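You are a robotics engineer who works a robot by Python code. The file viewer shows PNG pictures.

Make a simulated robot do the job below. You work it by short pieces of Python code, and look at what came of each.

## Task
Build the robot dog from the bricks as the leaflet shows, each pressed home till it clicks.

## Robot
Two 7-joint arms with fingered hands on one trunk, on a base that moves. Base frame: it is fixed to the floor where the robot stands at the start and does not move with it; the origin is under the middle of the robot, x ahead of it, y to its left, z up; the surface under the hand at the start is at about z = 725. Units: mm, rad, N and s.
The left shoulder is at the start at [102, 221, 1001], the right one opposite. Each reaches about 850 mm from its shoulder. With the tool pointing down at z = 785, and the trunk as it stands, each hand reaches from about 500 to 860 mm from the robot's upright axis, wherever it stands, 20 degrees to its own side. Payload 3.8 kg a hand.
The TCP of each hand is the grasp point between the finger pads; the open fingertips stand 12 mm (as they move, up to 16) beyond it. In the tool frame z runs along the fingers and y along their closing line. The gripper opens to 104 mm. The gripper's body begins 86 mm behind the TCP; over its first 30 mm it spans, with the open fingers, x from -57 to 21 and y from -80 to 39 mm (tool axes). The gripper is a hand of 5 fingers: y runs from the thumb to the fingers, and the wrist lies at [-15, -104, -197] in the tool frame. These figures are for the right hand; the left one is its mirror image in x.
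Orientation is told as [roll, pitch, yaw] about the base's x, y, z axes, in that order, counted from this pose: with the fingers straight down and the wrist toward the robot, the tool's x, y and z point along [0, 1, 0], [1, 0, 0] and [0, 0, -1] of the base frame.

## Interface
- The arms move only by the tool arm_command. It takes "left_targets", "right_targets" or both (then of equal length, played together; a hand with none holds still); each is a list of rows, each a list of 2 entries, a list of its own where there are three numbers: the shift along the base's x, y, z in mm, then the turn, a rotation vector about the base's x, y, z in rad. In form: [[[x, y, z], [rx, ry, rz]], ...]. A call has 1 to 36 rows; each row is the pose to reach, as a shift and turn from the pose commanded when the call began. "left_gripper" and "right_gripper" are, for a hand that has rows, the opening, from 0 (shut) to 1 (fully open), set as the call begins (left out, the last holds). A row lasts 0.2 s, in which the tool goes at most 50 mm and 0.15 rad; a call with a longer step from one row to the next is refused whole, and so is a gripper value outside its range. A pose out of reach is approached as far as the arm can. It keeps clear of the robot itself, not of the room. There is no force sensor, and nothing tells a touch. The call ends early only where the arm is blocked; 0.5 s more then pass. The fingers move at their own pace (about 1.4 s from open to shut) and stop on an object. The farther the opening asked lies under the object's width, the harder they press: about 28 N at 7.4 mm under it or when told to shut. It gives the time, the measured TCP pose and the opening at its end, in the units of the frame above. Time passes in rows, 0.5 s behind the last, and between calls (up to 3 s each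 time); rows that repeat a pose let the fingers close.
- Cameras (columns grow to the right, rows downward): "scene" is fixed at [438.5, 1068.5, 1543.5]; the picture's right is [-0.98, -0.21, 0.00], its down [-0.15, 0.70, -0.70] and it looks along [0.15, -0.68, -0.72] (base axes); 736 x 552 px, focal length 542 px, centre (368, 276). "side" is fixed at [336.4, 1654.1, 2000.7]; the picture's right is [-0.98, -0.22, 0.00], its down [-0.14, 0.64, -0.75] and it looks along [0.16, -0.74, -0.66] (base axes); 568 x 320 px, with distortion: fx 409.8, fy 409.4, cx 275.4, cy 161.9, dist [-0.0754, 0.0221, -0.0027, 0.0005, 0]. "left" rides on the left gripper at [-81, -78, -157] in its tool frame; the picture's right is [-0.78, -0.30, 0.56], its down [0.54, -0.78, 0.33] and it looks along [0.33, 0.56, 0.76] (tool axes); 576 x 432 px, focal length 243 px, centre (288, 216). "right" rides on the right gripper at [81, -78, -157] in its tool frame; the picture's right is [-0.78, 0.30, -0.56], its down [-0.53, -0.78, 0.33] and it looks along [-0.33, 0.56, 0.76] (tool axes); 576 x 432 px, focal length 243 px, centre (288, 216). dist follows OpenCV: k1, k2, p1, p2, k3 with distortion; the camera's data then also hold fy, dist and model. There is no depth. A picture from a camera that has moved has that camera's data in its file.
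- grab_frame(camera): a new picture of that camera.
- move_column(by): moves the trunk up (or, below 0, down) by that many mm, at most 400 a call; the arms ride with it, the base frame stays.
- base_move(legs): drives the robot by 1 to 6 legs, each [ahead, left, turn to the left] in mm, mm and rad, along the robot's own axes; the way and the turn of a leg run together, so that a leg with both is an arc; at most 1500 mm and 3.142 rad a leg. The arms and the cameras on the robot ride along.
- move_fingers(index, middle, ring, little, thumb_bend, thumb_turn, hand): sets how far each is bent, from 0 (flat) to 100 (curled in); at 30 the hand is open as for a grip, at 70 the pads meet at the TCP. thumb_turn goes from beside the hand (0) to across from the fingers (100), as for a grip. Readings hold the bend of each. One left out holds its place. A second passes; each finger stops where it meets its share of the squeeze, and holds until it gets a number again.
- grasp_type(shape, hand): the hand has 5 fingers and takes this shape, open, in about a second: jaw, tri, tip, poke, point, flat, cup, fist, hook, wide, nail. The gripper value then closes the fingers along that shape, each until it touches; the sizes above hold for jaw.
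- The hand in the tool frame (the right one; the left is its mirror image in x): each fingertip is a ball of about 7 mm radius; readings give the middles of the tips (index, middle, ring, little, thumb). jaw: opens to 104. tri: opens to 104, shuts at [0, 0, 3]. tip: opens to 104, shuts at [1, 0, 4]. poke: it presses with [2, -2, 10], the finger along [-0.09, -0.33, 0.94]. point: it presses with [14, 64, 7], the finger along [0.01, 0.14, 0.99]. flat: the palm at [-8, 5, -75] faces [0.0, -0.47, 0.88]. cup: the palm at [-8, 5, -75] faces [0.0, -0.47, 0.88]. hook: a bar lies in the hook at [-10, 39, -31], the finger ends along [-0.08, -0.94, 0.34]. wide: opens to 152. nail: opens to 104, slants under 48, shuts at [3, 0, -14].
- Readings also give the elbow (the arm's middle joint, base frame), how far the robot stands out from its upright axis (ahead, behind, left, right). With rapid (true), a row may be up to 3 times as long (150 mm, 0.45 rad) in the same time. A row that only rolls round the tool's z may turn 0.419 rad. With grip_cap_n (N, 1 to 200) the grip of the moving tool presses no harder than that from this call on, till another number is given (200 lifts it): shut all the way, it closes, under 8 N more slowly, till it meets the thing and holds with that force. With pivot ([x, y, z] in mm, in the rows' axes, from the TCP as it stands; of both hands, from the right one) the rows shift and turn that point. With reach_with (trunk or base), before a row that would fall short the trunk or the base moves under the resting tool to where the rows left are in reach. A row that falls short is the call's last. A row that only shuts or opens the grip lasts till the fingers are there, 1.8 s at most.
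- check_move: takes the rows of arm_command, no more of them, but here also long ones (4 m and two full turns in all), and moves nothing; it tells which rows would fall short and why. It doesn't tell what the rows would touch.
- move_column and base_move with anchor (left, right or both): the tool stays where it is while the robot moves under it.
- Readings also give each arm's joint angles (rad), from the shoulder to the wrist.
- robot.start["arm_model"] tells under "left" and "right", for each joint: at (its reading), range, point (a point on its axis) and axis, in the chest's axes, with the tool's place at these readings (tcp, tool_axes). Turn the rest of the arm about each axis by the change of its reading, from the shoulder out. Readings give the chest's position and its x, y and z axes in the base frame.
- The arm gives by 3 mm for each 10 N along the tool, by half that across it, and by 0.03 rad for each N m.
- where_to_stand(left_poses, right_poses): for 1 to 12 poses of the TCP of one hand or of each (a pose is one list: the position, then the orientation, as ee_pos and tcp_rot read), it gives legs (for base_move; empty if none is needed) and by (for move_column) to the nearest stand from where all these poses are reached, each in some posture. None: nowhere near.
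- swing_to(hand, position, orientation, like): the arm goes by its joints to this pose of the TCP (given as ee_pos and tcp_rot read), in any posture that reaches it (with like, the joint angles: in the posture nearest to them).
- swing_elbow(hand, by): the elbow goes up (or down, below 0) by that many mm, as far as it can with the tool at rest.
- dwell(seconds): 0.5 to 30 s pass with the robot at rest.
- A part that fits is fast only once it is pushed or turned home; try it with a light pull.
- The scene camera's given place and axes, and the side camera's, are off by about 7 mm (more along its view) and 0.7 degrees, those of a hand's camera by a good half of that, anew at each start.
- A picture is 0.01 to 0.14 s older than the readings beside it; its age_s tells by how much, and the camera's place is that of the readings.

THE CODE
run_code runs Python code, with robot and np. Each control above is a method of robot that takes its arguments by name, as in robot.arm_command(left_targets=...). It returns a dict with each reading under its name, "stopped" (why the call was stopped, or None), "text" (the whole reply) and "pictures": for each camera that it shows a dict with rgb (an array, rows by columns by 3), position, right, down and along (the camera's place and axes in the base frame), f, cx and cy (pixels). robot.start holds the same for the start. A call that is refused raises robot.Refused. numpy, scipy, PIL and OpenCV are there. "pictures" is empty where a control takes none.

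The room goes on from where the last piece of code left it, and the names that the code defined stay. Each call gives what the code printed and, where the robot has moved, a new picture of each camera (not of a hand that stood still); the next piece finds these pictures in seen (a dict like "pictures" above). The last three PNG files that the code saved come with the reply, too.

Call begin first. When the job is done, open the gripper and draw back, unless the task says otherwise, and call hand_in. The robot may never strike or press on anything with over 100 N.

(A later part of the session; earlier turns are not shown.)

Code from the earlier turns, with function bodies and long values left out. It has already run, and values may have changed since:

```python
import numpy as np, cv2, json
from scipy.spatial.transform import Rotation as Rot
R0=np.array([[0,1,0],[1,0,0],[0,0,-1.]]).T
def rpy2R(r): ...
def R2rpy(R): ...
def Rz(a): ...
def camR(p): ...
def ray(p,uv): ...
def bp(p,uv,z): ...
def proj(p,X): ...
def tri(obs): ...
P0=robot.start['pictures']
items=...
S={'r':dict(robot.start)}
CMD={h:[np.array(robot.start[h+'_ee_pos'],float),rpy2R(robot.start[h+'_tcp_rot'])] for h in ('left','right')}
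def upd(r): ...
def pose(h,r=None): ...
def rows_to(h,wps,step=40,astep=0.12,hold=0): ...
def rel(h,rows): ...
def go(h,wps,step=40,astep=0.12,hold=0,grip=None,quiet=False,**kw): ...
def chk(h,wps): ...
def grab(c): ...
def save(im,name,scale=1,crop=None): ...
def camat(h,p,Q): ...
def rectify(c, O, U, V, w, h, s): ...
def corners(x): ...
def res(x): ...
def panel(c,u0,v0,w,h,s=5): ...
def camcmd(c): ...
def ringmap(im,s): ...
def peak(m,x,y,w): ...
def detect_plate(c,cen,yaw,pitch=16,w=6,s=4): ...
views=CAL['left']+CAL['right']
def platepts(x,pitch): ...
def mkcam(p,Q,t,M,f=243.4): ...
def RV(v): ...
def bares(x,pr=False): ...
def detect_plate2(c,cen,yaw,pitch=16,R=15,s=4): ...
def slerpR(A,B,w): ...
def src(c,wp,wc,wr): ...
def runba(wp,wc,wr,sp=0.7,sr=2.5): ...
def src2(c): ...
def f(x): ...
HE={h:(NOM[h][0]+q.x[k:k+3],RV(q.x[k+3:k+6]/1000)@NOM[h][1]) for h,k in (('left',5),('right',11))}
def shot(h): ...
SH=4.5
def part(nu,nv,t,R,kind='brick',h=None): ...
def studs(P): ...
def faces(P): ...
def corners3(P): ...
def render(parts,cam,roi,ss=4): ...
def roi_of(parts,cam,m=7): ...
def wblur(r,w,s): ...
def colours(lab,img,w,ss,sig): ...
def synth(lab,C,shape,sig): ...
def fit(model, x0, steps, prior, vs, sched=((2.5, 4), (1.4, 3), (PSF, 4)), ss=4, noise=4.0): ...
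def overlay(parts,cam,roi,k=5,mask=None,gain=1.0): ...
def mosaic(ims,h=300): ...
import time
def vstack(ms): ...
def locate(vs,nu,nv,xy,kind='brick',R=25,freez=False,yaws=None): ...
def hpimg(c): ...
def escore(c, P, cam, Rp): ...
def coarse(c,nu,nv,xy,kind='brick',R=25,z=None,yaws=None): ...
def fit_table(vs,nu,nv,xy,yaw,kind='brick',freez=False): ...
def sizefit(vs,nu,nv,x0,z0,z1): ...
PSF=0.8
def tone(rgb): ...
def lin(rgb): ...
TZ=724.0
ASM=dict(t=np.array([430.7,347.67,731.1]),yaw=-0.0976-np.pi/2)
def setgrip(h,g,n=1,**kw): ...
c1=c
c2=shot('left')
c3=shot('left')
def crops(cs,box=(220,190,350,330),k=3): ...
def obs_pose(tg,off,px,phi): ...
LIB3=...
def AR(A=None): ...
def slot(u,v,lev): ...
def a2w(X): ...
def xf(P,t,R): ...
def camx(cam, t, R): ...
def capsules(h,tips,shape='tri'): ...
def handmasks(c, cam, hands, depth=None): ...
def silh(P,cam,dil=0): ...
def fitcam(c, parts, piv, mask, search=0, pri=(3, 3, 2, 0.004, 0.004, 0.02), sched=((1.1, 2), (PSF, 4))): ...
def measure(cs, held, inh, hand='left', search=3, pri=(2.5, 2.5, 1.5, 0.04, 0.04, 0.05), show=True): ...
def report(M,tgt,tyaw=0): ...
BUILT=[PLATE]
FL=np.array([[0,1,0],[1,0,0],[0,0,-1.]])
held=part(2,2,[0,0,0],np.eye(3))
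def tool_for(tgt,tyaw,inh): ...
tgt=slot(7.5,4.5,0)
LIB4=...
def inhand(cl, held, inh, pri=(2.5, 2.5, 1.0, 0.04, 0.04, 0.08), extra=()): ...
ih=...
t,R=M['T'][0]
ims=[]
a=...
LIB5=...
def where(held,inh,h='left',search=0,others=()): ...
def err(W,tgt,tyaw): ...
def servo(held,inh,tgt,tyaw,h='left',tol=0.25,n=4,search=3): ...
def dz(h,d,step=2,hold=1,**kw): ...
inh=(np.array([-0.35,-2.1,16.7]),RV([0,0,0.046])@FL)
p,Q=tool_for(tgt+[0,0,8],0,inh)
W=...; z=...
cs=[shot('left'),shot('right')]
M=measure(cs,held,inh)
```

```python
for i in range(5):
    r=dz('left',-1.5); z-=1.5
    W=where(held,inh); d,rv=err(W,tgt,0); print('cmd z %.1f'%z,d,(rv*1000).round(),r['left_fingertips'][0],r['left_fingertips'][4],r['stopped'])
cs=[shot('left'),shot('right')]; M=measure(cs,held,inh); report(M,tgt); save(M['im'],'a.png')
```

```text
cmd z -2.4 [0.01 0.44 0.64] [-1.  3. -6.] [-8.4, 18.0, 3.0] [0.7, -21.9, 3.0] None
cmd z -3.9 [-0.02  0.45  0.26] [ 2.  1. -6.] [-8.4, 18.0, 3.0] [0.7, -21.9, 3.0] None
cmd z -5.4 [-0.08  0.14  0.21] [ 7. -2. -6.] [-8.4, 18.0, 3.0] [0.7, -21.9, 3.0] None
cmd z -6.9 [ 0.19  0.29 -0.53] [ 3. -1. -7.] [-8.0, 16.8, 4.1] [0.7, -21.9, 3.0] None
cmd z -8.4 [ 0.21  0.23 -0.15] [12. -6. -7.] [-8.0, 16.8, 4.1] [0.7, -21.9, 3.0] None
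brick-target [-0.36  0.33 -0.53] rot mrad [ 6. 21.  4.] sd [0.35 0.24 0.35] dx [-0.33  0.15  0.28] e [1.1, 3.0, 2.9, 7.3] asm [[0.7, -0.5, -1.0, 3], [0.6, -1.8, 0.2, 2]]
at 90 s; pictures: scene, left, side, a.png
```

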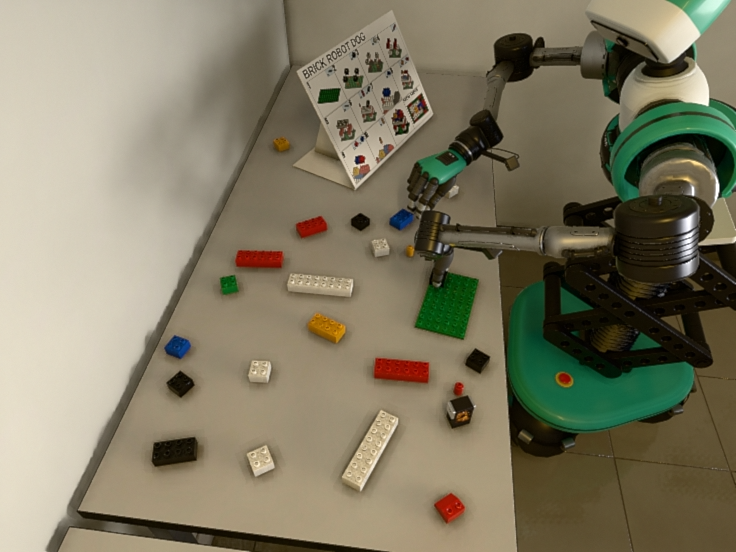

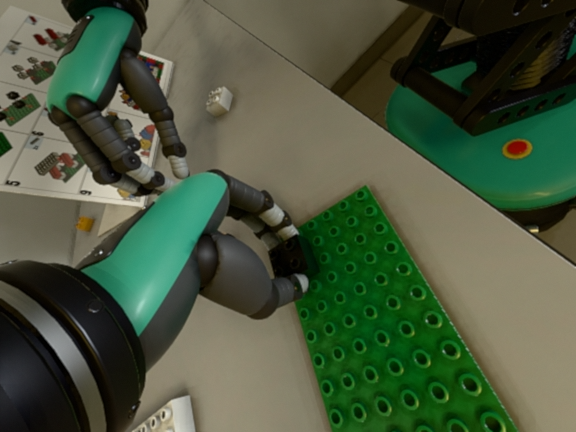

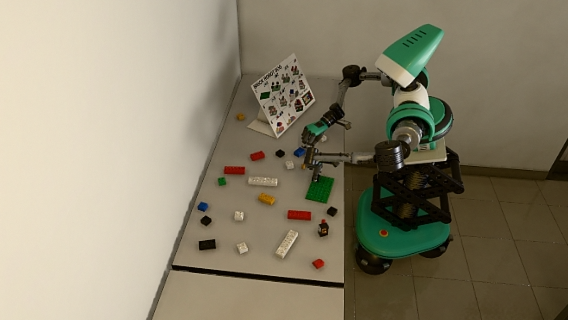

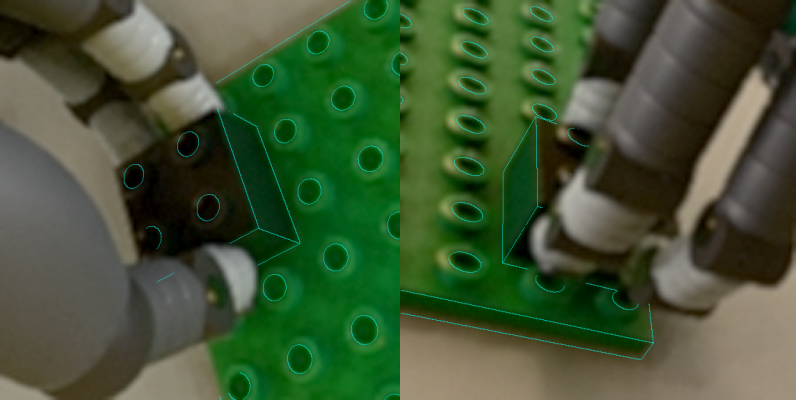

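```python
r=dz('left',8.4+3,step=3,hold=2); z=3
cs=[shot('left'),shot('right')]; M=measure(cs,held,inh); report(M,tgt)
r=dz('left',-3,step=1.5,hold=1)
r=setgrip('left',0.5,3); print(r['left_width'])
r=dz('left',45,step=12,hold=2)
BUILT.append(dict(held,t=tgt.copy()))
def check_last(hands=('left','right'),search=3,idx=-1,show=True):
    P=BUILT[idx]; others=[B for B in BUILT if B is not P]
    cs=[shot(h) for h in hands]; hs=[(c['hand'],c['tp'],c['tips']) for c in cs]; cams=[];ms=[];Ts=[]
    for c in cs:
        fr,al=handmasks(c,c['cam'],hs); m=~(cv2.dilate(al.astype(np.uint8),np.ones((3,3),np.uint8))>0)
        T,v=fitcam(c,others,P['t'].copy(),m&~silh([xf(P,ASM['t'],AR())],c['cam'],4),search); Ts.append(T); cams.append(camx(c['cam'],*T)); ms.append(m)
    B=lambda x:dict(P,t=P['t']+x[:3],R=RV(x[3:])@P['R'])
    V=[dict(img=c['rgb'],roi=roi_of([P],cam,6),mask=m) for c,cam,m in zip(cs,cams,ms)]
    x,sd=fit(lambda x:[(others+[B(x)],cam) for cam in cams],np.zeros(6),[.4,.4,.4,.02,.02,.02],[.5,.5,3,.03,.03,.02],V,sched=((1.3,3),(PSF,5)))
    print('placed: off',x[:3],'rot',(x[3:]*1000).round(),'sd',sd[:3],'asm',[(T[0]-ASM['t']).round(1).tolist()+[round(1000*Rot.from_matrix(T[1]@AR().T).as_rotvec()[2])] for T in Ts])
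    im=mosaic([overlay(BUILT,cam,roi_of([P],cam,22),5,m) for cam,m in zip(cams,ms)],320)
    return x,Ts,im
x,Ts,im=check_last(); save(im,'a.png')
```

```text
brick-target [0.26 0.28 0.7 ] rot mrad [ 2. 19. -9.] sd [0.38 0.21 0.36] dx [ 0.45  0.1  -0.23] e [1.0, 3.7, 2.8, 9.6] asm [[-1.1, 0.2, 2.9, 18], [-0.2, 0.7, 1.0, 16]]
52.1
placed: off [ 0.04  0.19 -0.06] rot [ 19. -10. -11.] sd [0.19 0.14 0.16] asm [[-0.3, 0.6, 0.5, 8], [-0.1, -0.8, 0.9, 8]]
at 95 s; pictures: scene, left, side, a.png
```

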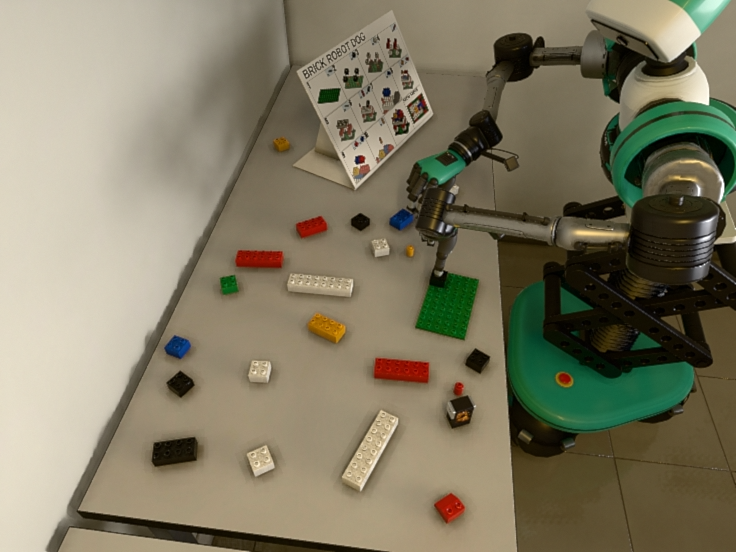

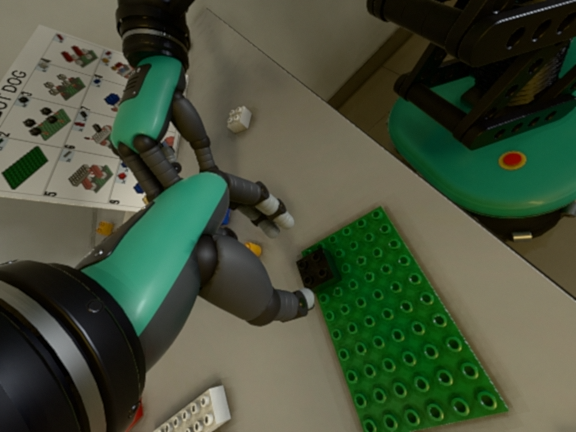

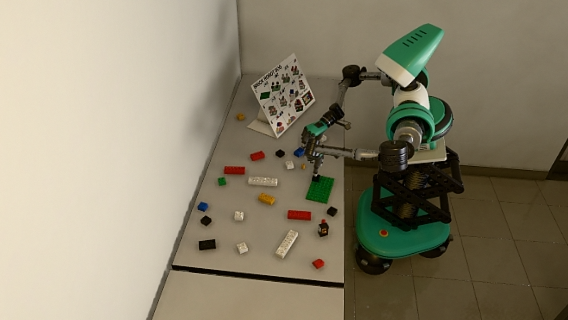

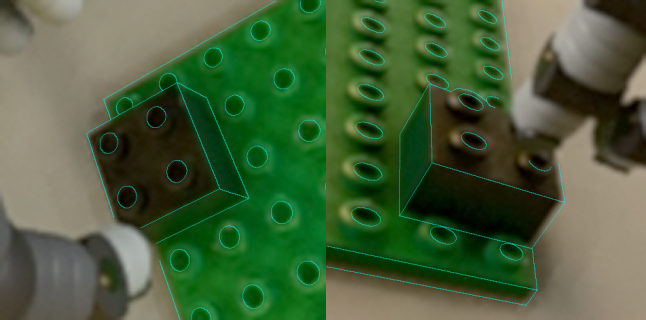

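```python
def asm_update(Ts,w=None):
    ASM['t']=np.r_[np.mean([T[0][:2] for T in Ts],0),731.1]; ASM['yaw']=ASM['yaw']+np.mean([Rot.from_matrix(T[1]@AR().T).as_rotvec()[2] for T in Ts])
asm_update(Ts)
def ownmask(c):
    tips=c.get('tips')
    if tips is None: tips=np.array([[-7.2,31.7,5.1],[9.3,33.3,4.1],[25,-7.4,-54.4],[37.8,-9.5,-62.2],[0.3,-33.3,2.7]])*[1 if c['hand']=='left' else -1,1,1]
    fr,al=handmasks(c,c['cam'],[(c['hand'],c['tp'],tips)]); c['mask']=~al; return c
for c in views: ownmask(c); c.pop('hp',None)
SP={'yel22':(2,2),'wh22a':(2,2),'red24':(4,2),'blk22a':(2,2),'blue23':(3,2),'wh22b':(2,2),'yel1':(1,1,'round'),'red26a':(6,2),'grn22':(2,2),'wh28a':(8,2),'yel24':(4,2),'blue22':(2,2),'blk22b':(2,2),'wh22c':(2,2),'red26b':(6,2),'blk22c':(2,2),'red1':(1,1,'round'),'blk24':(4,2),'wh22d':(2,2),'wh28b':(8,2),'redslope':(2,2,'slope')}
BR={}; ims=[]
for k,sp in SP.items():
    X=bp(P0['scene'],items[k],738)+[-5,18,0]; kind=sp[2] if len(sp)>2 else 'brick'
    cand=[]
    for c in views:
        if ((X-c['cam']['position'])@c['cam']['along'])<50: continue
        P=part(sp[0]+1,sp[0]+1,[X[0],X[1],TZ],np.eye(3)); u=proj(c['cam'],corners3(P))
        if u.min()<0 or u[:,0].max()>575 or u[:,1].max()>431: continue
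        if c['mask'][u[:,1].astype(int),u[:,0].astype(int)].all(): cand.append((-np.ptp(u[:,0])*np.ptp(u[:,1]),len(cand),c))
    if not cand: print(k,'no view',X); BR[k]=dict(xy=X[:2],yaw=None); continue
    vs=[c for _,_,c in sorted(cand)[:3]]
    x,sd,m,e=locate(vs,sp[0],sp[1],X[:2],kind,R=18); print(k,x[:3],'corr',x[:2]-X[:2],len(cand),e); BR[k]=dict(xy=x[:2],yaw=x[2]); ims.append(cv2.resize(m[:,:m.shape[1]//len(vs)],(150,120)))
while len(ims)%7: ims.append(ims[0]*0)
save(np.vstack([np.hstack(ims[i:i+7]) for i in range(0,len(ims),7)]),'a.png')
```

```text
yel22 [924.33 -96.64   0.8 ] corr [-11.99  26.52] 5 [3.6, 3.9, 3.8]
wh22a [473.3   -9.36   0.97] corr [4.04 7.47] 4 [3.5, 3.4, 3.7]
red24 [755.83 198.56   0.7 ] corr [-5.75  8.6 ] 3 [3.0, 3.0, 2.9]
blk22a [653.93 156.4    1.04] corr [-2.31  7.46] 2 [2.5, 2.4]
blue23 [565.35 126.42   1.08] corr [-0.37  8.21] 3 [3.0, 3.2, 4.7]
wh22b [593.8  229.53   0.47] corr [0.06 3.75] 5 [5.3, 4.9, 4.6]
yel1 [529.74 224.73  -0.01] corr [2.28 0.24] 9 [3.6, 3.8, 3.4]
red26a [832.3  321.34   0.19] corr [-8.35  6.23] 3 [3.8, 4.7, 4.6]
grn22 [865.26 405.3    0.53] corr [-8.52  4.3 ] 8 [4.3, 4.0, 4.1]
wh28a [688.59 365.17   0.11] corr [-3.13  3.77] 6 [5.4, 6.1, 6.4]
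yel24 [646.47 467.24   2.83] corr [-3.35 -0.36] 8 [5.9, 4.6, 5.1]
blue22 [894.51 570.     1.42] corr [-11.93   0.69] 9 [5.7, 6.7, 6.8]
blk22b [854.1  640.5    1.13] corr [-11.02  -1.65] 8 [4.0, 5.4, 5.2]
wh22c [733.82 587.06   0.13] corr [-4.61  0.16] 6 [4.6, 4.8, 4.3]
red26b [492.03 529.38   0.12] corr [-1.67 -4.31] 3 [8.9, 7.1, 9.7]
blk22c [362.34 479.95   1.14] corr [-1.09 -3.33] 2 [7.5, 8.4]
red1 [390.02 545.12  -0.16] corr [ 0.61 -3.93] 1 [8.7]
blk24 [806.86 754.15   0.41] corr [-9.44 -6.13] 5 [5.7, 7.7, 8.2]
wh22d [727.71 818.23   1.08] corr [49.29 72.67] 4 [12.6, 14.4, 18.2]
wh28b no view [516.12 691.56 738.  ]
redslope no view [382.43 755.24 738.  ]
at 95 s; pictures: a.png
```

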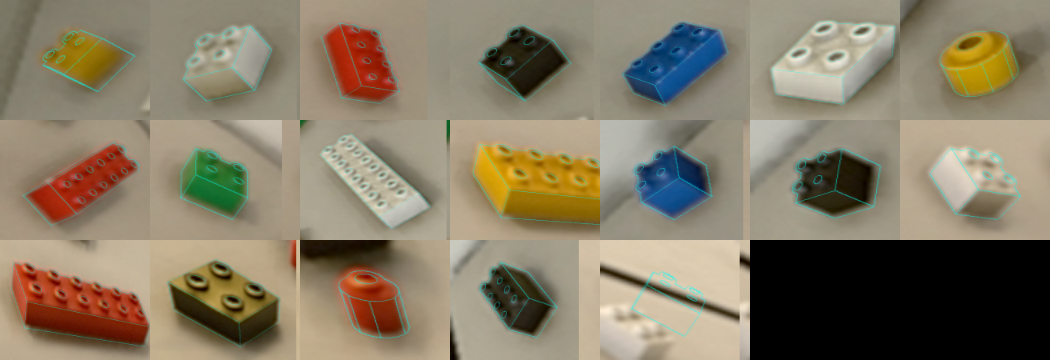

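```python
BR['wh22d']=dict(xy=np.array([673,738.]),yaw=None); BR['wh28b']['xy']=np.array([512,686.]); BR['redslope']['xy']=np.array([380,748.])
LIB3=LIB3.replace("show=True):\n    # cs: shots","show=True,plain=None):\n    # cs: shots")
LIB3=LIB3.replace("    x,sd=fit(lambda x:[(BUILT+[B(x)],cam) for cam in cams],np.zeros(6)","    if plain is not None: V.append(dict(V[0],img=plain['rgb']))\n    x,sd=fit(lambda x:[(BUILT+[B(x)],cam) for cam in cams]+([([B(x)],cams[0])] if plain is not None else []),np.zeros(6)")
LIB3=LIB3.replace("pri=(2.5,2.5,1.5,0.04,0.04,0.05)","pri=(2.5,2.5,1.5,0.015,0.015,0.05)").replace("sched=((1.1,2),(PSF,4))","sched=((1.3,3),(PSF,6))").replace("    if search:\n","    if search>3:\n")
exec(LIB3)
LIB6=r'''
class Fail(Exception): pass
def gos(h,wps,**kw):
    kw.setdefault('quiet',True); r=go(h,wps,**kw); p,Q=pose(h); tp=np.array(wps[-1][0],float)
    er=0 if wps[-1][1] is None else np.linalg.norm(Rot.from_matrix(Q@wps[-1][1].T).as_rotvec())
    if r['stopped'] or np.linalg.norm(p-tp)>6 or er>0.04:
        CMD[h]=[p,Q]; raise Fail('short: %s at %s want %s rot %.3f\n%s'%(h,p,tp,er,r['text'][:400]))
    return r
def reach(h,wps):
    t=chk(h,wps)
    if not t.startswith('every'): raise Fail(t[:500])
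def yawof(Q): return R2rpy(Q)[2]
def near(a,ref,per): return a+per*np.round((ref-a)/per)
def spec(k):
    sp=SP[k]; return sp[0],sp[1],(sp[2] if len(sp)>2 else 'brick')
def above(k,ref,h='left',axis='short',z=790,grip=0.55,via=(),R=14,off=0.,tilt=None):
    # hand yaw near ref; axis: 'short' closes across the brick's v, 'long' along its u
    nu,nv,kind=spec(k); b=BR[k]
    def hy(yaw):
        if kind=='round' or yaw is None: return ref
        if nu==nv and kind=='brick': return near(yaw,ref,np.pi/2)
        return near(yaw+(np.pi/2 if axis=='short' else 0),ref,np.pi)
    Q=Rz(hy(b['yaw']))@R0; p0,Q0=CMD[h]; zt=max(p0[2],z+40)
    w=[([*p0[:2],zt],Q0)]+list(via)+[([*b['xy'],max(zt if not via else via[-1][0][2],z+40)],Q),([*b['xy'],z],Q)]
    reach(h,w+[([*b['xy'],TZ+18],Q)])
    gos(h,w,hold=2,grip=grip)
    for it in range(2):
        c=ownmask(shot(h)); yaws=None if (b['yaw'] is None or kind=='round') else b['yaw']+np.arange(-0.24,0.25,0.04)
        x,sd,m,e=locate([c],nu,nv,b['xy'],kind,R=R if it==0 else 5,yaws=yaws); print(k,'seen',x[:3],'moved',x[:2]-b['xy'],e)
        big=np.abs(x[:2]-b['xy']).max()>2.5 or abs(hy(x[2])-yawof(CMD[h][1]))>0.06
        b['xy'],b['yaw']=x[:2],x[2]; b['hy']=hy(x[2]); b['im']=m; b['c']=c
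        gos(h,[([*b['xy'],z],Rz(b['hy'])@R0)],hold=1,step=20)
        if not big: break
    return m
def take(k,h='left',zg=18.3,lift=55,grip=0.0,maxoff=3.,**kw):
    nu,nv,kind=spec(k); b=BR[k]; Q=CMD[h][1]; xy=CMD[h][0][:2].copy()
    gos(h,[([*xy,TZ+zg+22],Q)],step=15); gos(h,[([*xy,TZ+zg],Q)],step=8,hold=2)
    c1=ownmask(shot(h)); x,sd,m,e=locate([c1],nu,nv,b['xy'],kind,R=5,yaws=[b['yaw']]); p,Qt=c1['tp']
    tb=Qt.T@(np.array([x[0],x[1],TZ])-p); print('before closing',tb,'yaw',round(x[2]-b['yaw'],3),e)
    b['im']=m
    if np.abs(tb[:2]).max()>maxoff or e[0]>11: raise Fail('brick not where expected')
    if np.abs(tb[:2]).max()>1.0:
        gos(h,[(CMD[h][0]+Qt@np.r_[tb[:2],0],Q)],hold=1); tb[:2]=0
    r=setgrip(h,grip,4,**kw); print('closed',r[h+'_width'],r[h+'_fingertips'][0],r[h+'_fingertips'][1],r[h+'_fingertips'][4])
    r=gos(h,[(CMD[h][0]+[0,0,lift],Q)],step=12,hold=2)
    c3=shot(h); Rb=Qt.T@Rz(x[2])
    if kind=='round': Rb=FL.copy()
    elif nu==nv and kind=='brick': Rb=Qt.T@Rz(near(x[2],yawof(Qt),np.pi/2))
    held=part(nu,nv,[0,0,0],np.eye(3),kind); held['FL']=np.round(Rb); held['name']=k
    tp=np.array(r[h+'_fingertips']); ymid=(tp[4,1]+(tp[0,1]+tp[1,1])/2)/2 if tp[1,2]>-30 else (tp[4,1]+tp[0,1])/2
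    inh,im=inhand([c3],held,(np.array([tb[0],ymid,tb[2]-0.7]),Rb),pri=(2,2,0.7,0.015,0.015,0.08 if kind!='round' else 1e-3))
    HOLD.update(held=held,inh=inh,plain=c3,h=h,im=np.hstack([mosaic([m],300),im]))
    return HOLD['im']
def hover(tgt,tyaw,up=14,via=(),zc=None):
    h=HOLD['h']; p,Q=tool_for(tgt+[0,0,up],tyaw,HOLD['inh']); p0,Q0=CMD[h]
    top=ASM['t'][2]+max(P['t'][2]+P['h'] for P in BUILT)+SH; zc=max(p0[2],top+45,p[2]+10,zc or 0)
    w=[([*p0[:2],zc],Q0)]+list(via)+[([*p[:2],zc],Q),(p+[0,0,10],Q)]
    reach(h,w+[(p-[0,0,up+10],Q)])
    gos(h,w,hold=0); gos(h,[(p,Q)],step=6,hold=2); HOLD.update(tgt=tgt,tyaw=tyaw)
def refine(two=True,search=0,**kw):
    h=HOLD['h']; o='right' if h=='left' else 'left'
    cs=[shot(h)]+([shot(o)] if two else [])
    M=measure(cs,HOLD['held'],HOLD['inh'],h,search=search,plain=HOLD.get('plain'),**kw); report(M,HOLD['tgt'],HOLD['tyaw'])
    print('inh',HOLD['inh'][0],'->',M['inh'][0]); HOLD['inh']=M['inh']; HOLD['M']=M; asm_update(M['T'][:1]); return M['im']
def press(depth=9,start=7,step=1.5,log=True):
    h,held,inh,tgt,tyaw=[HOLD[k] for k in ('h','held','inh','tgt','tyaw')]
    p,Q=tool_for(tgt+[0,0,start],tyaw,inh); gos(h,[(p,Q)],step=5,hold=1)
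    W=servo(held,inh,tgt+[0,0,start],tyaw,h,search=0); d,rv=err(W,tgt,tyaw)
    if np.abs(d[:2]).max()>0.8: raise Fail('not aligned')
    HOLD['z']=d[2]; return more(d[2]+depth,step)
def more(by,step=1.5):
    h,held,inh,tgt,tyaw=[HOLD[k] for k in ('h','held','inh','tgt','tyaw')]; n=int(round(by/step)); out=[]
    for i in range(n):
        r=dz(h,-by/n); HOLD['z']-=by/n
        W=where(held,inh,h); d,rv=err(W,tgt,tyaw); out.append('%.1f:%.1f'%(HOLD['z'],d[2]))
        if r['stopped']: break
    print('cmd:actual',' '.join(out),'| last',d,(rv*1000).round()); HOLD['d']=d; return d
def release(grip=0.5,up=45,pull=True):
    h,held,inh,tgt,tyaw=[HOLD[k] for k in ('h','held','inh','tgt','tyaw')]
    z0=min(HOLD['d'][2],0)
    dz(h,z0-0.7-HOLD['z'],step=3,hold=1); HOLD['z']=z0-0.7
    r=setgrip(h,grip,3); dz(h,12,step=6,hold=0); dz(h,up-12,step=15,hold=2)
    BUILT.append(dict(held,t=tgt.copy(),R=Rz(tyaw)))
HOLD={}
'''
exec(LIB6)
m=above('blk22c',-0.43)
im=take('blk22c'); save(im,'a.png')
```

```text
blk22c seen [362.46 479.66   1.14] moved [ 0.12 -0.3 ] [4.8]
before closing [-1.43  0.81 18.59] yaw 0.012 [3.3]
closed 20.6 [-7.2, 17.5, 4.0] [8.9, 17.2, 4.2] [0.1, -23.2, 3.1]
in hand [ 0.89 -2.03 18.05] rot mrad [ -6.  12. -50.] sd [0.2  0.22 0.46] [13. 12.  8.] e [1.0]
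at 105 s; pictures: scene, left, side, a.png
```

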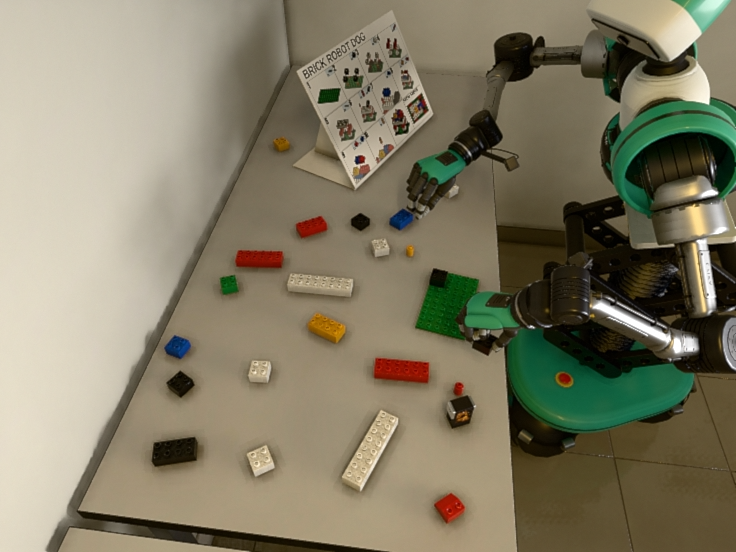

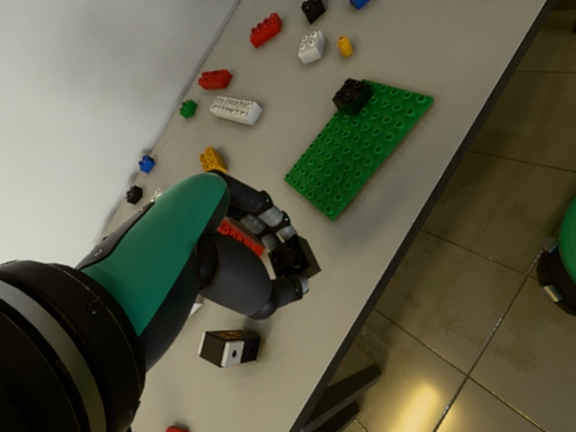

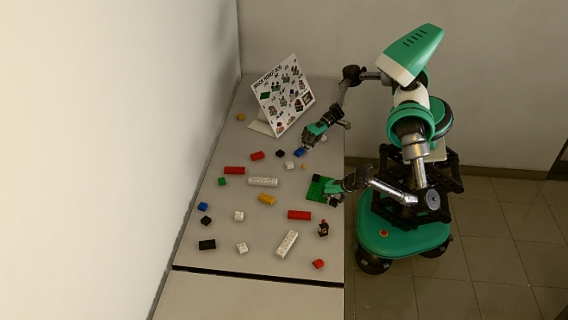

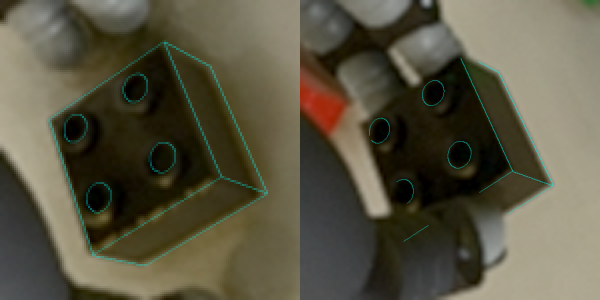

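```python
hover(slot(1.5,4.5,0),0)
im=refine(); save(im,'a.png')
d=press(depth=7)
```

```text
brick-target [-0.05  0.74 15.85] rot mrad [17. -1. -5.] sd [0.1  0.08 0.12] dx [-0.49 -0.63  1.47] e [0.8, 11.5, 1.1, 2.4, 5.7] asm [[-0.3, 0.8, 0.2, 2], [-0.1, -1.6, 1.5, -3]]
inh [ 0.89 -2.03 18.05] -> [ 0.31 -2.54 16.58]
 servo [ 0.13  0.65 -0.48] [ 9. -8. -5.] e 3.0 asm [-0.   0.5  0.6]
 servo [ 0.03 -0.46  0.41] [-2.  0.  4.] e 2.7 asm [0.1 0.5 0.2]
 servo [ 0.01 -0.38  0.39] [-2.  1.  4.] e 2.5 asm [0.  0.6 0.2]
 servo [ 0.74  0.33 -0.35] [-3.  0. -6.] e 2.7 asm [0.3 0.9 0.2]
cmd:actual 5.1:5.0 3.6:4.7 2.1:4.6 0.6:4.6 -0.9:4.4 -2.4:4.2 -4.0:4.0 -5.5:3.1 -7.0:3.1 | last [0.06 0.39 3.13] [ 5. -2. -4.]
at 116 s; pictures: scene, left, side, a.png
```

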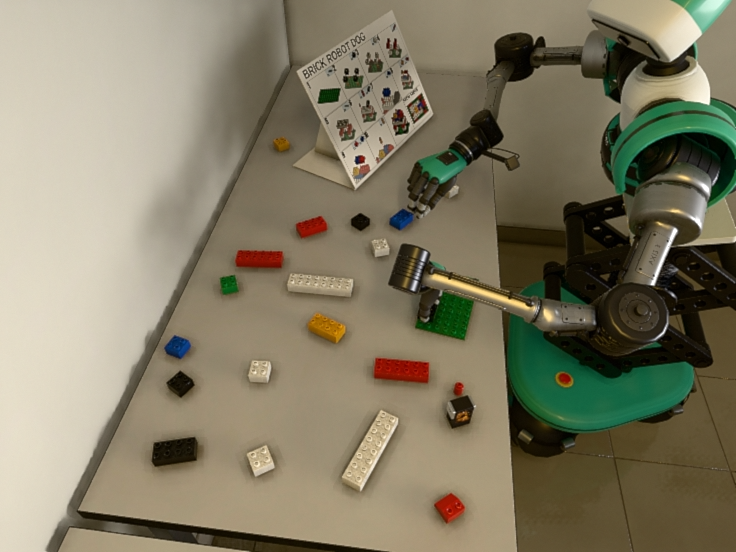

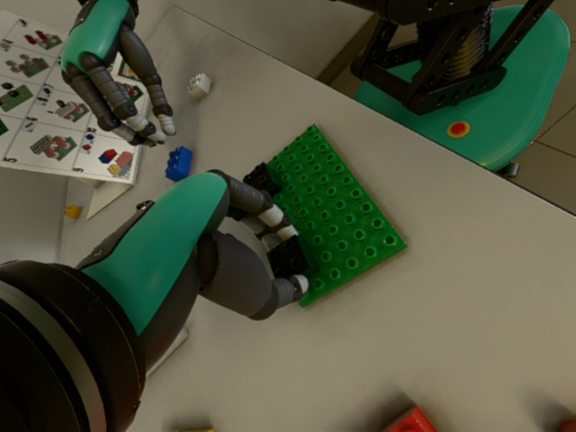

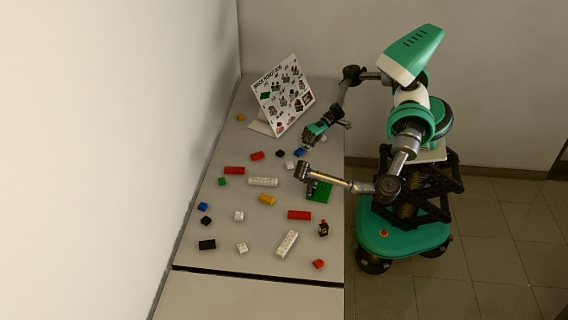

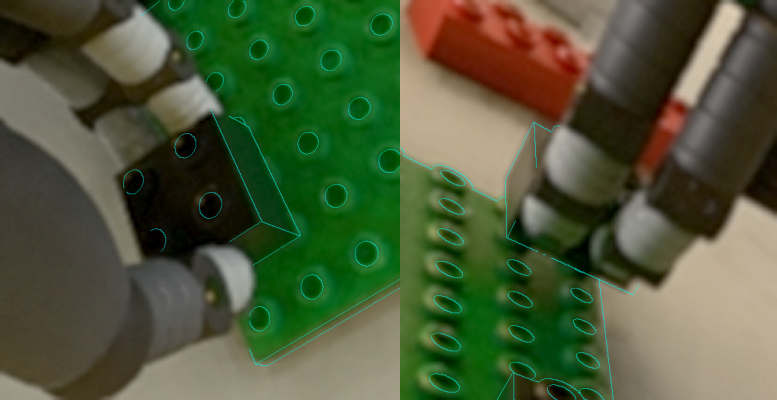

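```python
r=dz('left',9,step=3,hold=1); HOLD['z']+=9
print(r['left_fingertips'])
cs=[shot('left'),shot('right')]; M=measure(cs,HOLD['held'],HOLD['inh'],search=0); report(M,HOLD['tgt']); print(M['inh'][0])
Bt=dict(HOLD['held'],t=HOLD['tgt']+[0,0,4.5],ord=1)
ims=[overlay(BUILT+[Bt],cam,roi_of([Bt],cam,12),8) for cam in M['cams']]
raw=[overlay([],cam,roi_of([Bt],cam,12),8) for cam in M['cams']]
save(vstack([mosaic(ims,400),mosaic(raw,400)]),'a.png')
```

```text
[[-7.2, 16.4, 3.0], [8.9, 17.2, 4.2], [26.3, -3.7, -64.9], [37.3, -6.2, -70.9], [1.2, -23.1, 3.0]]
brick-target [-0.38  0.26  4.77] rot mrad [ -1. -13.  -5.] sd [0.42 0.17 0.26] dx [-0.45 -0.09  0.56] e [1.1, 7.5, 2.5, 6.0] asm [[-0.2, 0.6, -0.8, 0], [-0.6, -2.2, 0.6, -6]]
[ 0.18 -2.87 16.03]
at 117 s; pictures: scene, side, a.png
```

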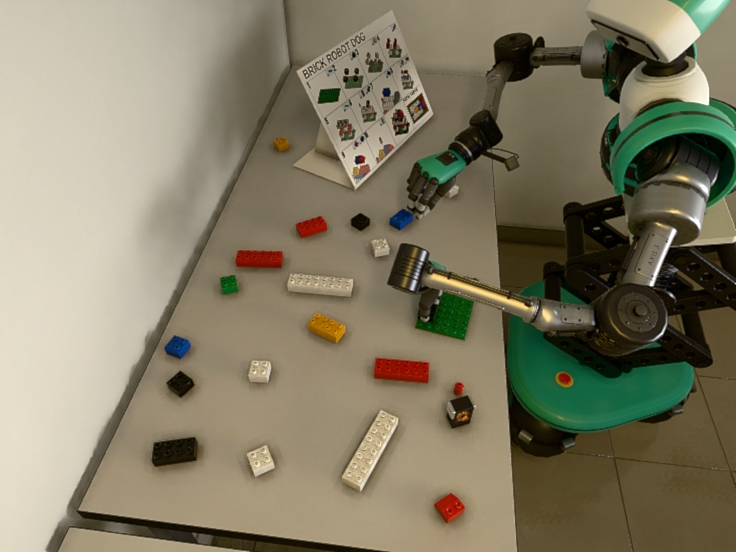

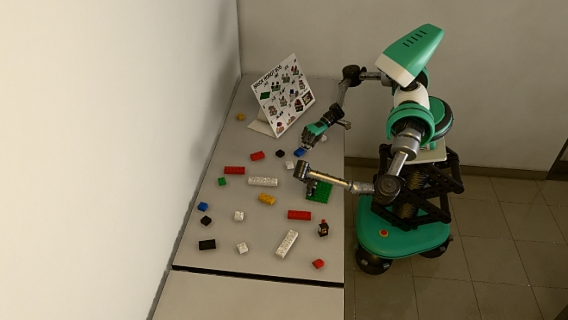

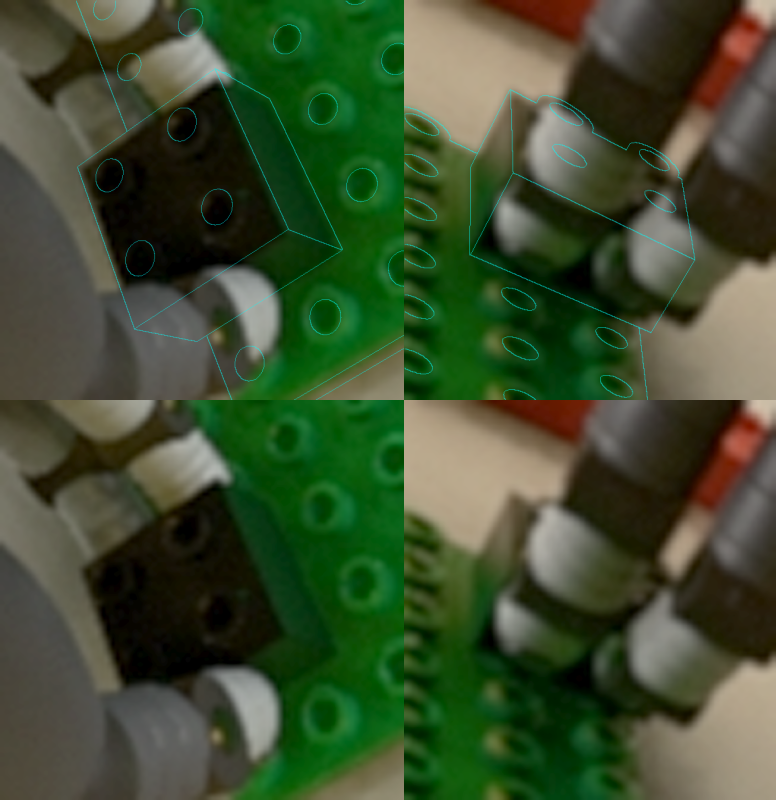

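```python
r=dz('left',4,step=2,hold=1); HOLD['z']+=4
held,tgt=HOLD['held'],HOLD['tgt']
c=shot('left'); ih,im=inhand([HOLD['plain']],held,HOLD['inh'],pri=(2,2,0.2,0.01,0.01,0.08))
ih2,im2=inhand([c],held,HOLD['inh'],pri=(2,2,0.2,0.01,0.01,0.08))
inh=HOLD['inh']
for i in range(3):
    W=where(held,inh); d,rv=err(W,tgt,0); print(d,(rv*1000).round(1))
for mv in [(0.5,0),(0.5,0),(-0.5,0),(-0.5,0),(0,0.5),(0,0.5),(0,-0.5),(0,-0.5)]:
    p,Q=CMD['left']; go('left',[(p+AR()@[*mv,0],Q)],hold=1,quiet=True)
    W=where(held,inh); d,rv=err(W,tgt,0); print(mv,d,(rv*1000).round(1))
```

```text
in hand [ 0.35 -2.56 16.63] rot mrad [ -0.  17. -54.] sd [0.13 0.13 0.19] [9. 9. 7.] e [1.0]
in hand [ 0.28 -2.9  16.59] rot mrad [ -2.  18. -37.] sd [0.36 0.51 0.2 ] [10. 10. 30.] e [1.5]
[-0.11  0.65  6.37] [-1.3 -1.9 -5.4]
[-0.42  0.61  6.92] [-1.6  0.9 -4.9]
[-0.11  0.68  6.4 ] [-1.  -1.9 -5.5]
(0.5, 0) [-0.02 -0.23  6.64] [-2.3 -0.7 -4.9]
(0.5, 0) [0.87 0.28 6.18] [-3.4 -1.5 -5.4]
(-0.5, 0) [0.97 0.35 6.06] [-2.8 -2.2 -5.9]
(-0.5, 0) [-0.37  0.16  6.13] [-1.3 -0.9 -5.5]
(0, 0.5) [-0.15  0.53  4.98] [-3.1 -4.6 -5. ]
(0, 0.5) [0.3  0.9  5.33] [-1.2 -0.4 -4.5]
(0, -0.5) [0.43 1.04 5.3 ] [-1.3 -0.9 -4.9]
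(0, -0.5) [ 0.15 -0.3   6.02] [-2.1 -1.6 -5.2]
at 122 s; pictures: scene, side
```

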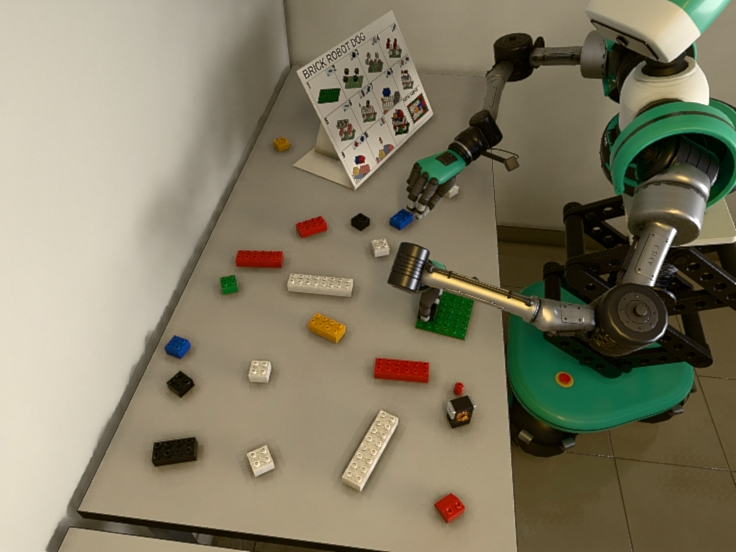

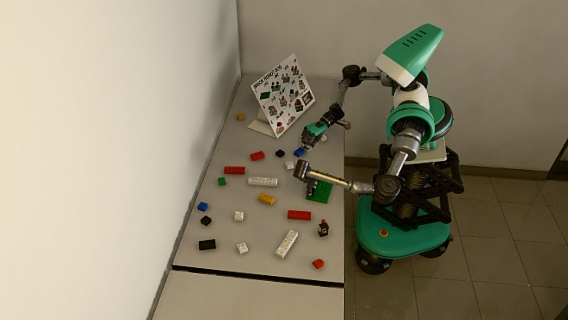

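```python
LIBF=r'''
def fit(model,x0,steps,prior,vs,sched=((1.3,3),(0.7,5)),ss=4,noise=4.):
    x=np.array(x0,float); xp=x.copy(); steps=np.array(steps,float); prior=np.array(prior,float); n=len(x)
    act=np.array(sorted(set(k for v in vs for k in v.get('vars',range(n)))))
    def pts(x): return [np.vstack([proj(cam,np.vstack([corners3(P),studs(P)@P['R'].T+P['t']])) for P in parts]) for parts,cam in model(x)]
    u0=pts(x); Jg=np.array([np.concatenate([(a-b) for a,b in zip(pts(x+np.eye(n)[k]*steps[k]*0.01),u0)]) for k in act])*100
    U=np.vstack(u0); ok=(np.abs(Jg).sum((0,2))>1e-6)&(U[:,0]>-20)&(U[:,0]<760)&(U[:,1]>-20)&(U[:,1]<570)
    Jg=Jg[:,ok].reshape(len(act),-1); G=Jg@Jg.T/max(1,ok.sum())+np.eye(len(act))*(0.5/8)**2
    ev,E=np.linalg.eigh(G); Bs=np.zeros((len(act),n)); Bs[:,act]=(E*(0.5/np.sqrt(ev))).T*steps[act]
    for sig,nit in sched:
        ex=np.sqrt(max(sig**2-PSF**2,0)); D=[]
        for v in vs:
            a,b,c,d=v['roi']; im=lin(v['img']); im=cv2.GaussianBlur(im,(0,0),ex) if ex>0 else im
            m=v['mask'][b:d,a:c].astype(np.float32) if v.get('mask') is not None else np.ones((d-b,c-a),np.float32)
            im=np.ascontiguousarray(im[b:d,a:c]); D.append([im,m,m.copy(),(95*(cv2.GaussianBlur(im,(0,0),1.5)+0.012)**-0.545).astype(np.float32),None])
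        s2=ss if sig<1.2 else 2; Bk=Bs*max(1,sig/PSF*0.8); hp=3*sig+1
        for it in range(nit):
            Pb=Bk/prior; Hs=Pb@Pb.T; g=-Pb@((x-xp)/prior); M0=model(x)
            if it%3==0: MM=[(model(x+b),model(x-b)) for b in Bk]
            for j,(v,(im,m,w,sc,J)) in enumerate(zip(vs,D)):
                lab=render(*M0[j],v['roi'],s2); C=colours(lab,im,w,s2,sig); sy=synth(lab,C,im.shape,sig)
                r=(im-sy)*sc; r=r-wblur(r,w,hp); e=np.sqrt((r**2).mean(2))
                w=(m/(1+(e/(2.5*noise))**2)).astype(np.float32); D[j][2]=w; v['e']=float((e*m).sum()/(m.sum()+1e-6))
                if it%3==0:
                    J=np.zeros((len(Bk),r.size),np.float32)
                    for k in range(len(Bk)):
                        d=(synth(render(*MM[k][0][j],v['roi'],s2),C,im.shape,sig)-synth(render(*MM[k][1][j],v['roi'],s2),C,im.shape,sig))*sc*0.5
                        J[k]=(d-wblur(d,w,hp)).ravel()
                    D[j][4]=J
                ww=np.repeat(w.ravel(),3)/(noise**2*30*(sig/PSF)**2)
                Hs=Hs+(J*ww)@J.T; g=g+(J*ww)@r.ravel()
            dy=np.linalg.solve(Hs,g); x=x+dy@Bk*(1.15 if it<nit-1 else 1.0)
            if np.abs(dy).max()<(0.03 if sig<1 else 0.08): break
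    return x,np.sqrt(np.abs(np.diag(Bk.T@np.linalg.inv(Hs)@Bk)))
'''
exec(LIBF)
t0=time.time()
for i in range(4):
    W=where(held,inh); d,rv=err(W,tgt,0); print(d,(rv*1000).round(1))
print(time.time()-t0)
ih,im=inhand([HOLD['plain']],held,HOLD['inh'],pri=(2,2,0.2,0.01,0.01,0.08))
ih,im=inhand([HOLD['plain']],held,HOLD['inh'],pri=(2,2,3,0.01,0.01,0.08))
```

```text
[ 0.12 -0.37  6.22] [-1.7 -0.2 -4.9]
[ 0.09 -0.34  6.28] [-1.1 -0.2 -5.1]
[ 0.14 -0.37  6.22] [-2.   0.1 -4.9]
[ 0.23 -0.28  5.9 ] [-3.1 -1.4 -5.3]
4.441391468048096
in hand [ 0.35 -2.57 16.59] rot mrad [  0.  19. -53.] sd [0.11 0.14 0.19] [9. 9. 7.] e [1.0]
in hand [ 0.38 -2.49 16.69] rot mrad [ -1.  16. -52.] sd [0.29 0.34 0.76] [9. 9. 7.] e [1.0]
at 122 s; pictures: none, as the robot has not moved
```

```python
LIB7=r'''
def servo(held,inh,tgt,tyaw,h='left',tol=0.3,n=8,search=0,v=True):
    big=held['nu']*held['nv']>=8; rt=np.array([0.012,0.012,0.012]) if not big else np.array([0.008,0.008,0.006]); log=[]
    if held['nu']>=6: rt[2]=0.004
    if held['kind']=='round': rt[2]=9
    for i in range(n):
        W=where(held,inh,h,search if i==0 else 0); d,rv=err(W,tgt,tyaw); log.append('(%.1f %.1f %.1f|%d %d %d)'%(*d,*(rv*1000)))
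        rb=np.abs(rv)>rt
        if (np.linalg.norm(d[:2])<tol+0.02*i and abs(d[2])<0.9 and not rb.any()) or i==n-1: break
        if np.abs(d).max()>8 or np.abs(rv[:2]).max()>0.15: raise Fail('servo far '+' '.join(log))
        p,Q=CMD[h]; Ra=AR(); g=1.0 if np.abs(d).max()>1.2 else 0.7; b=p+Q@inh[0]-Ra@(d*g); Q2=RV(-Ra@(rv*rb*0.8))@Q
        go(h,[(b-Q2@inh[0],Q2)],hold=1,quiet=True)
    if v: print(' servo',' '.join(log))
    return W
def press(depth=7,start=6,probe=0.3,off=(0,0),tries=3):
    h,held,inh,tgt,tyaw=[HOLD[k] for k in ('h','held','inh','tgt','tyaw')]
    if not HOLD.get('low'):
        p,Q=tool_for(tgt+[0,0,start+1],tyaw,inh); gos(h,[(p,Q)],step=5,hold=1)
    else: dz(h,start-HOLD['z'],step=3)
    for k in range(tries):
        W=servo(held,inh,tgt+[*off,start],tyaw,h); d,rv=err(W,tgt,tyaw); HOLD['z']=d[2]; HOLD['low']=True
        if np.abs(d[:2]-off).max()>0.9: raise Fail('not aligned')
        d=more(d[2]-probe,1.9)
        if d[2]>3.9:
            p,Q=CMD[h]; w=[(p+AR()@[a*np.cos(t),a*np.sin(t),0],Q) for a,t in zip(np.linspace(0.6,1.6,12),np.linspace(0,4*np.pi,12))]+[(p,Q)]
            go(h,w,hold=1,quiet=True); d,rv=err(where(held,inh,h),tgt,tyaw); print(' after wiggle',d,(rv*1000).round())
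        if d[2]<=3.9: return more(HOLD['z']+depth)
        dz(h,start-HOLD['z'],step=3); HOLD['z']=start
    raise Fail('does not go in')
def release(grip=0.5,up=45):
    h,held,inh,tgt,tyaw=[HOLD[k] for k in ('h','held','inh','tgt','tyaw')]
    z0=min(HOLD['d'][2],0)
    dz(h,z0-0.7-HOLD['z'],step=3,hold=1); HOLD['z']=z0-0.7; HOLD['low']=False
    r=setgrip(h,grip,3); dz(h,12,step=6,hold=0); dz(h,up-12,step=15,hold=2)
    BUILT.append(dict(held,t=tgt.copy(),R=Rz(tyaw)))
'''
exec(LIB7)
HOLD['inh']=(np.array([0.35,-2.65,16.5]),ih[1]); HOLD['low']=True; HOLD['z']=6
d=press()
```

```text
servo (0.1 -0.2 -0.1|-3 -1 0)
cmd:actual 4.0:4.2 2.2:3.8 0.3:3.3 | last [ 0.68 -0.48  3.3 ] [-4. -2. 12.]
cmd:actual -1.2:2.1 -2.6:1.8 -4.1:-2.1 -5.5:-1.9 -7.0:-3.5 | last [ 1.13  1.45 -3.53] [ 3. -6. 17.]
at 127 s; pictures: scene, left, side
```

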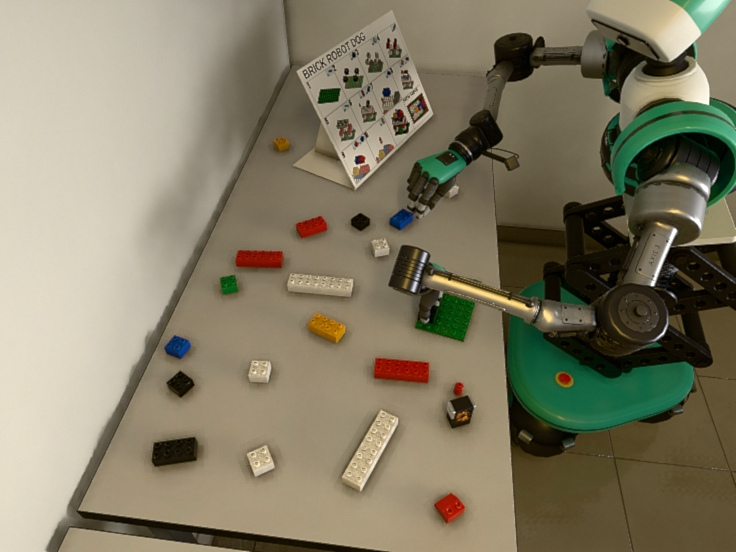

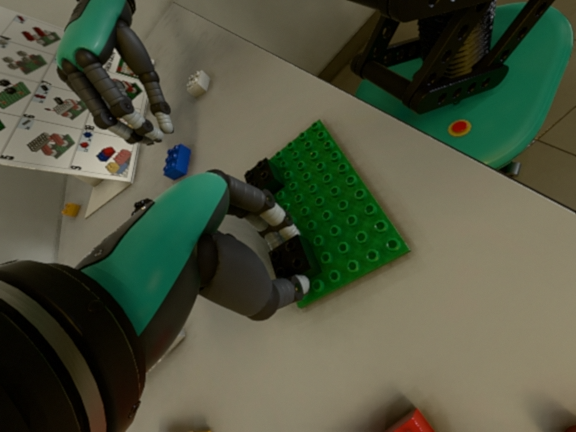

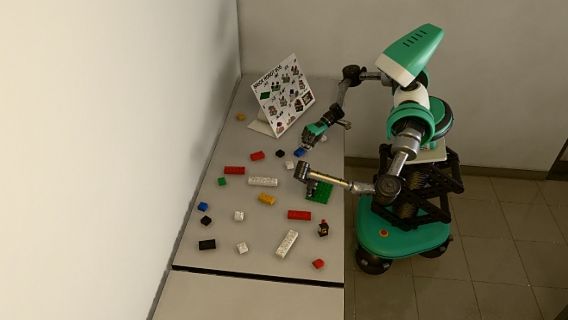

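```python
print(S['r']['left_fingertips'],S['r']['left_width'])
release()
x,Ts,im=check_last(); save(im,'a.png'); asm_update(Ts)
```

```text
[[-9.3, 17.2, 4.2], [6.1, 16.7, 4.0], [26.3, -3.7, -64.9], [37.3, -6.2, -70.9], [0.5, -23.0, 2.2]] 20.3
placed: off [ 1.04 -0.08 -0.56] rot [ -3. -31. -40.] sd [0.16 0.12 0.1 ] asm [[-0.8, 1.3, 3.0, -30], [-1.1, -3.7, 1.5, -19]]
at 132 s; pictures: scene, left, side, a.png
```

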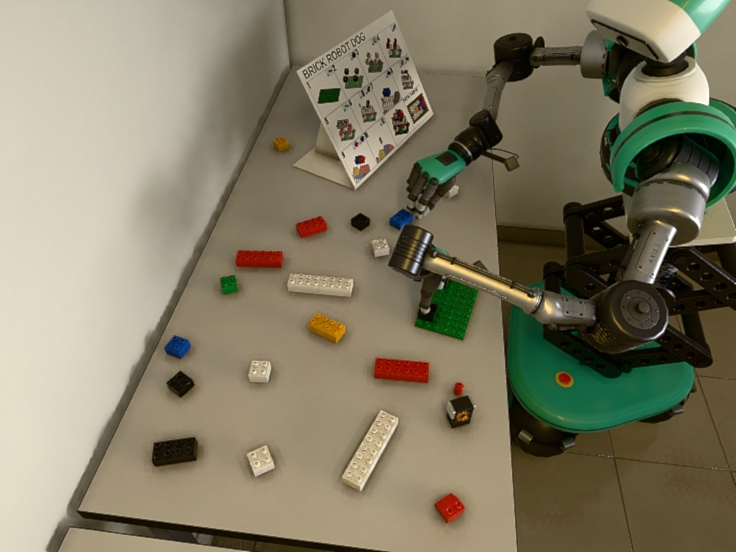

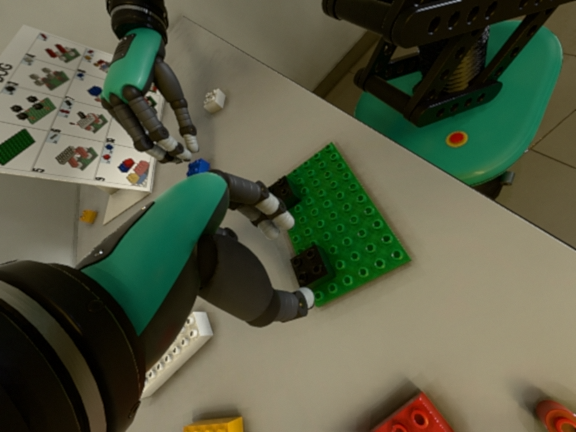

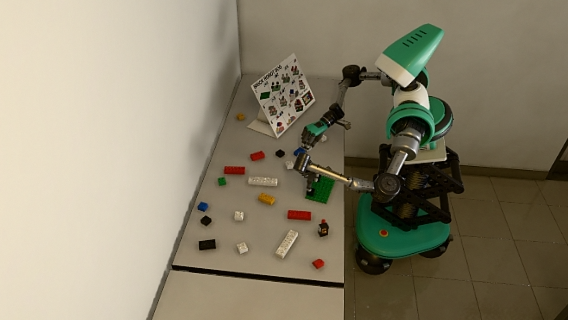

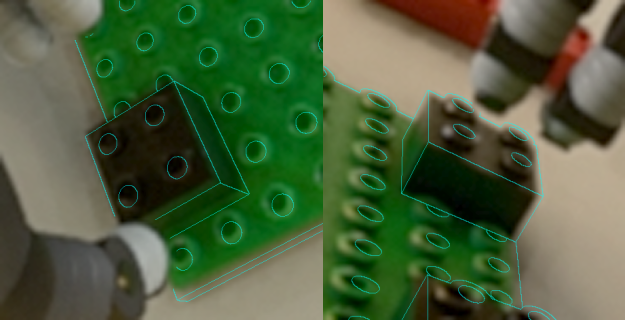

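```python
x,Ts,im=check_last(search=10); asm_update(Ts); print(ASM)
x,Ts,im=check_last(search=0); asm_update(Ts); save(im,'a.png'); print(ASM)
```

```text
placed: off [ 0.54 -0.46  0.14] rot [  1. -15. -12.] sd [0.16 0.1  0.1 ] asm [[-0.0, 1.6, 2.0, -19], [-1.4, -2.6, 1.0, -27]]
{'t': array([428.48, 346.77, 731.1 ]), 'yaw': np.float64(-1.7052450870491198)}
placed: off [ 0.29 -0.18  0.01] rot [  3. -20. -13.] sd [0.16 0.11 0.1 ] asm [[0.7, 1.1, 0.6, 0], [-0.7, -1.7, 0.8, -3]]
{'t': array([428.48, 346.49, 731.1 ]), 'yaw': np.float64(-1.707014143993604)}
at 132 s; pictures: a.png
```

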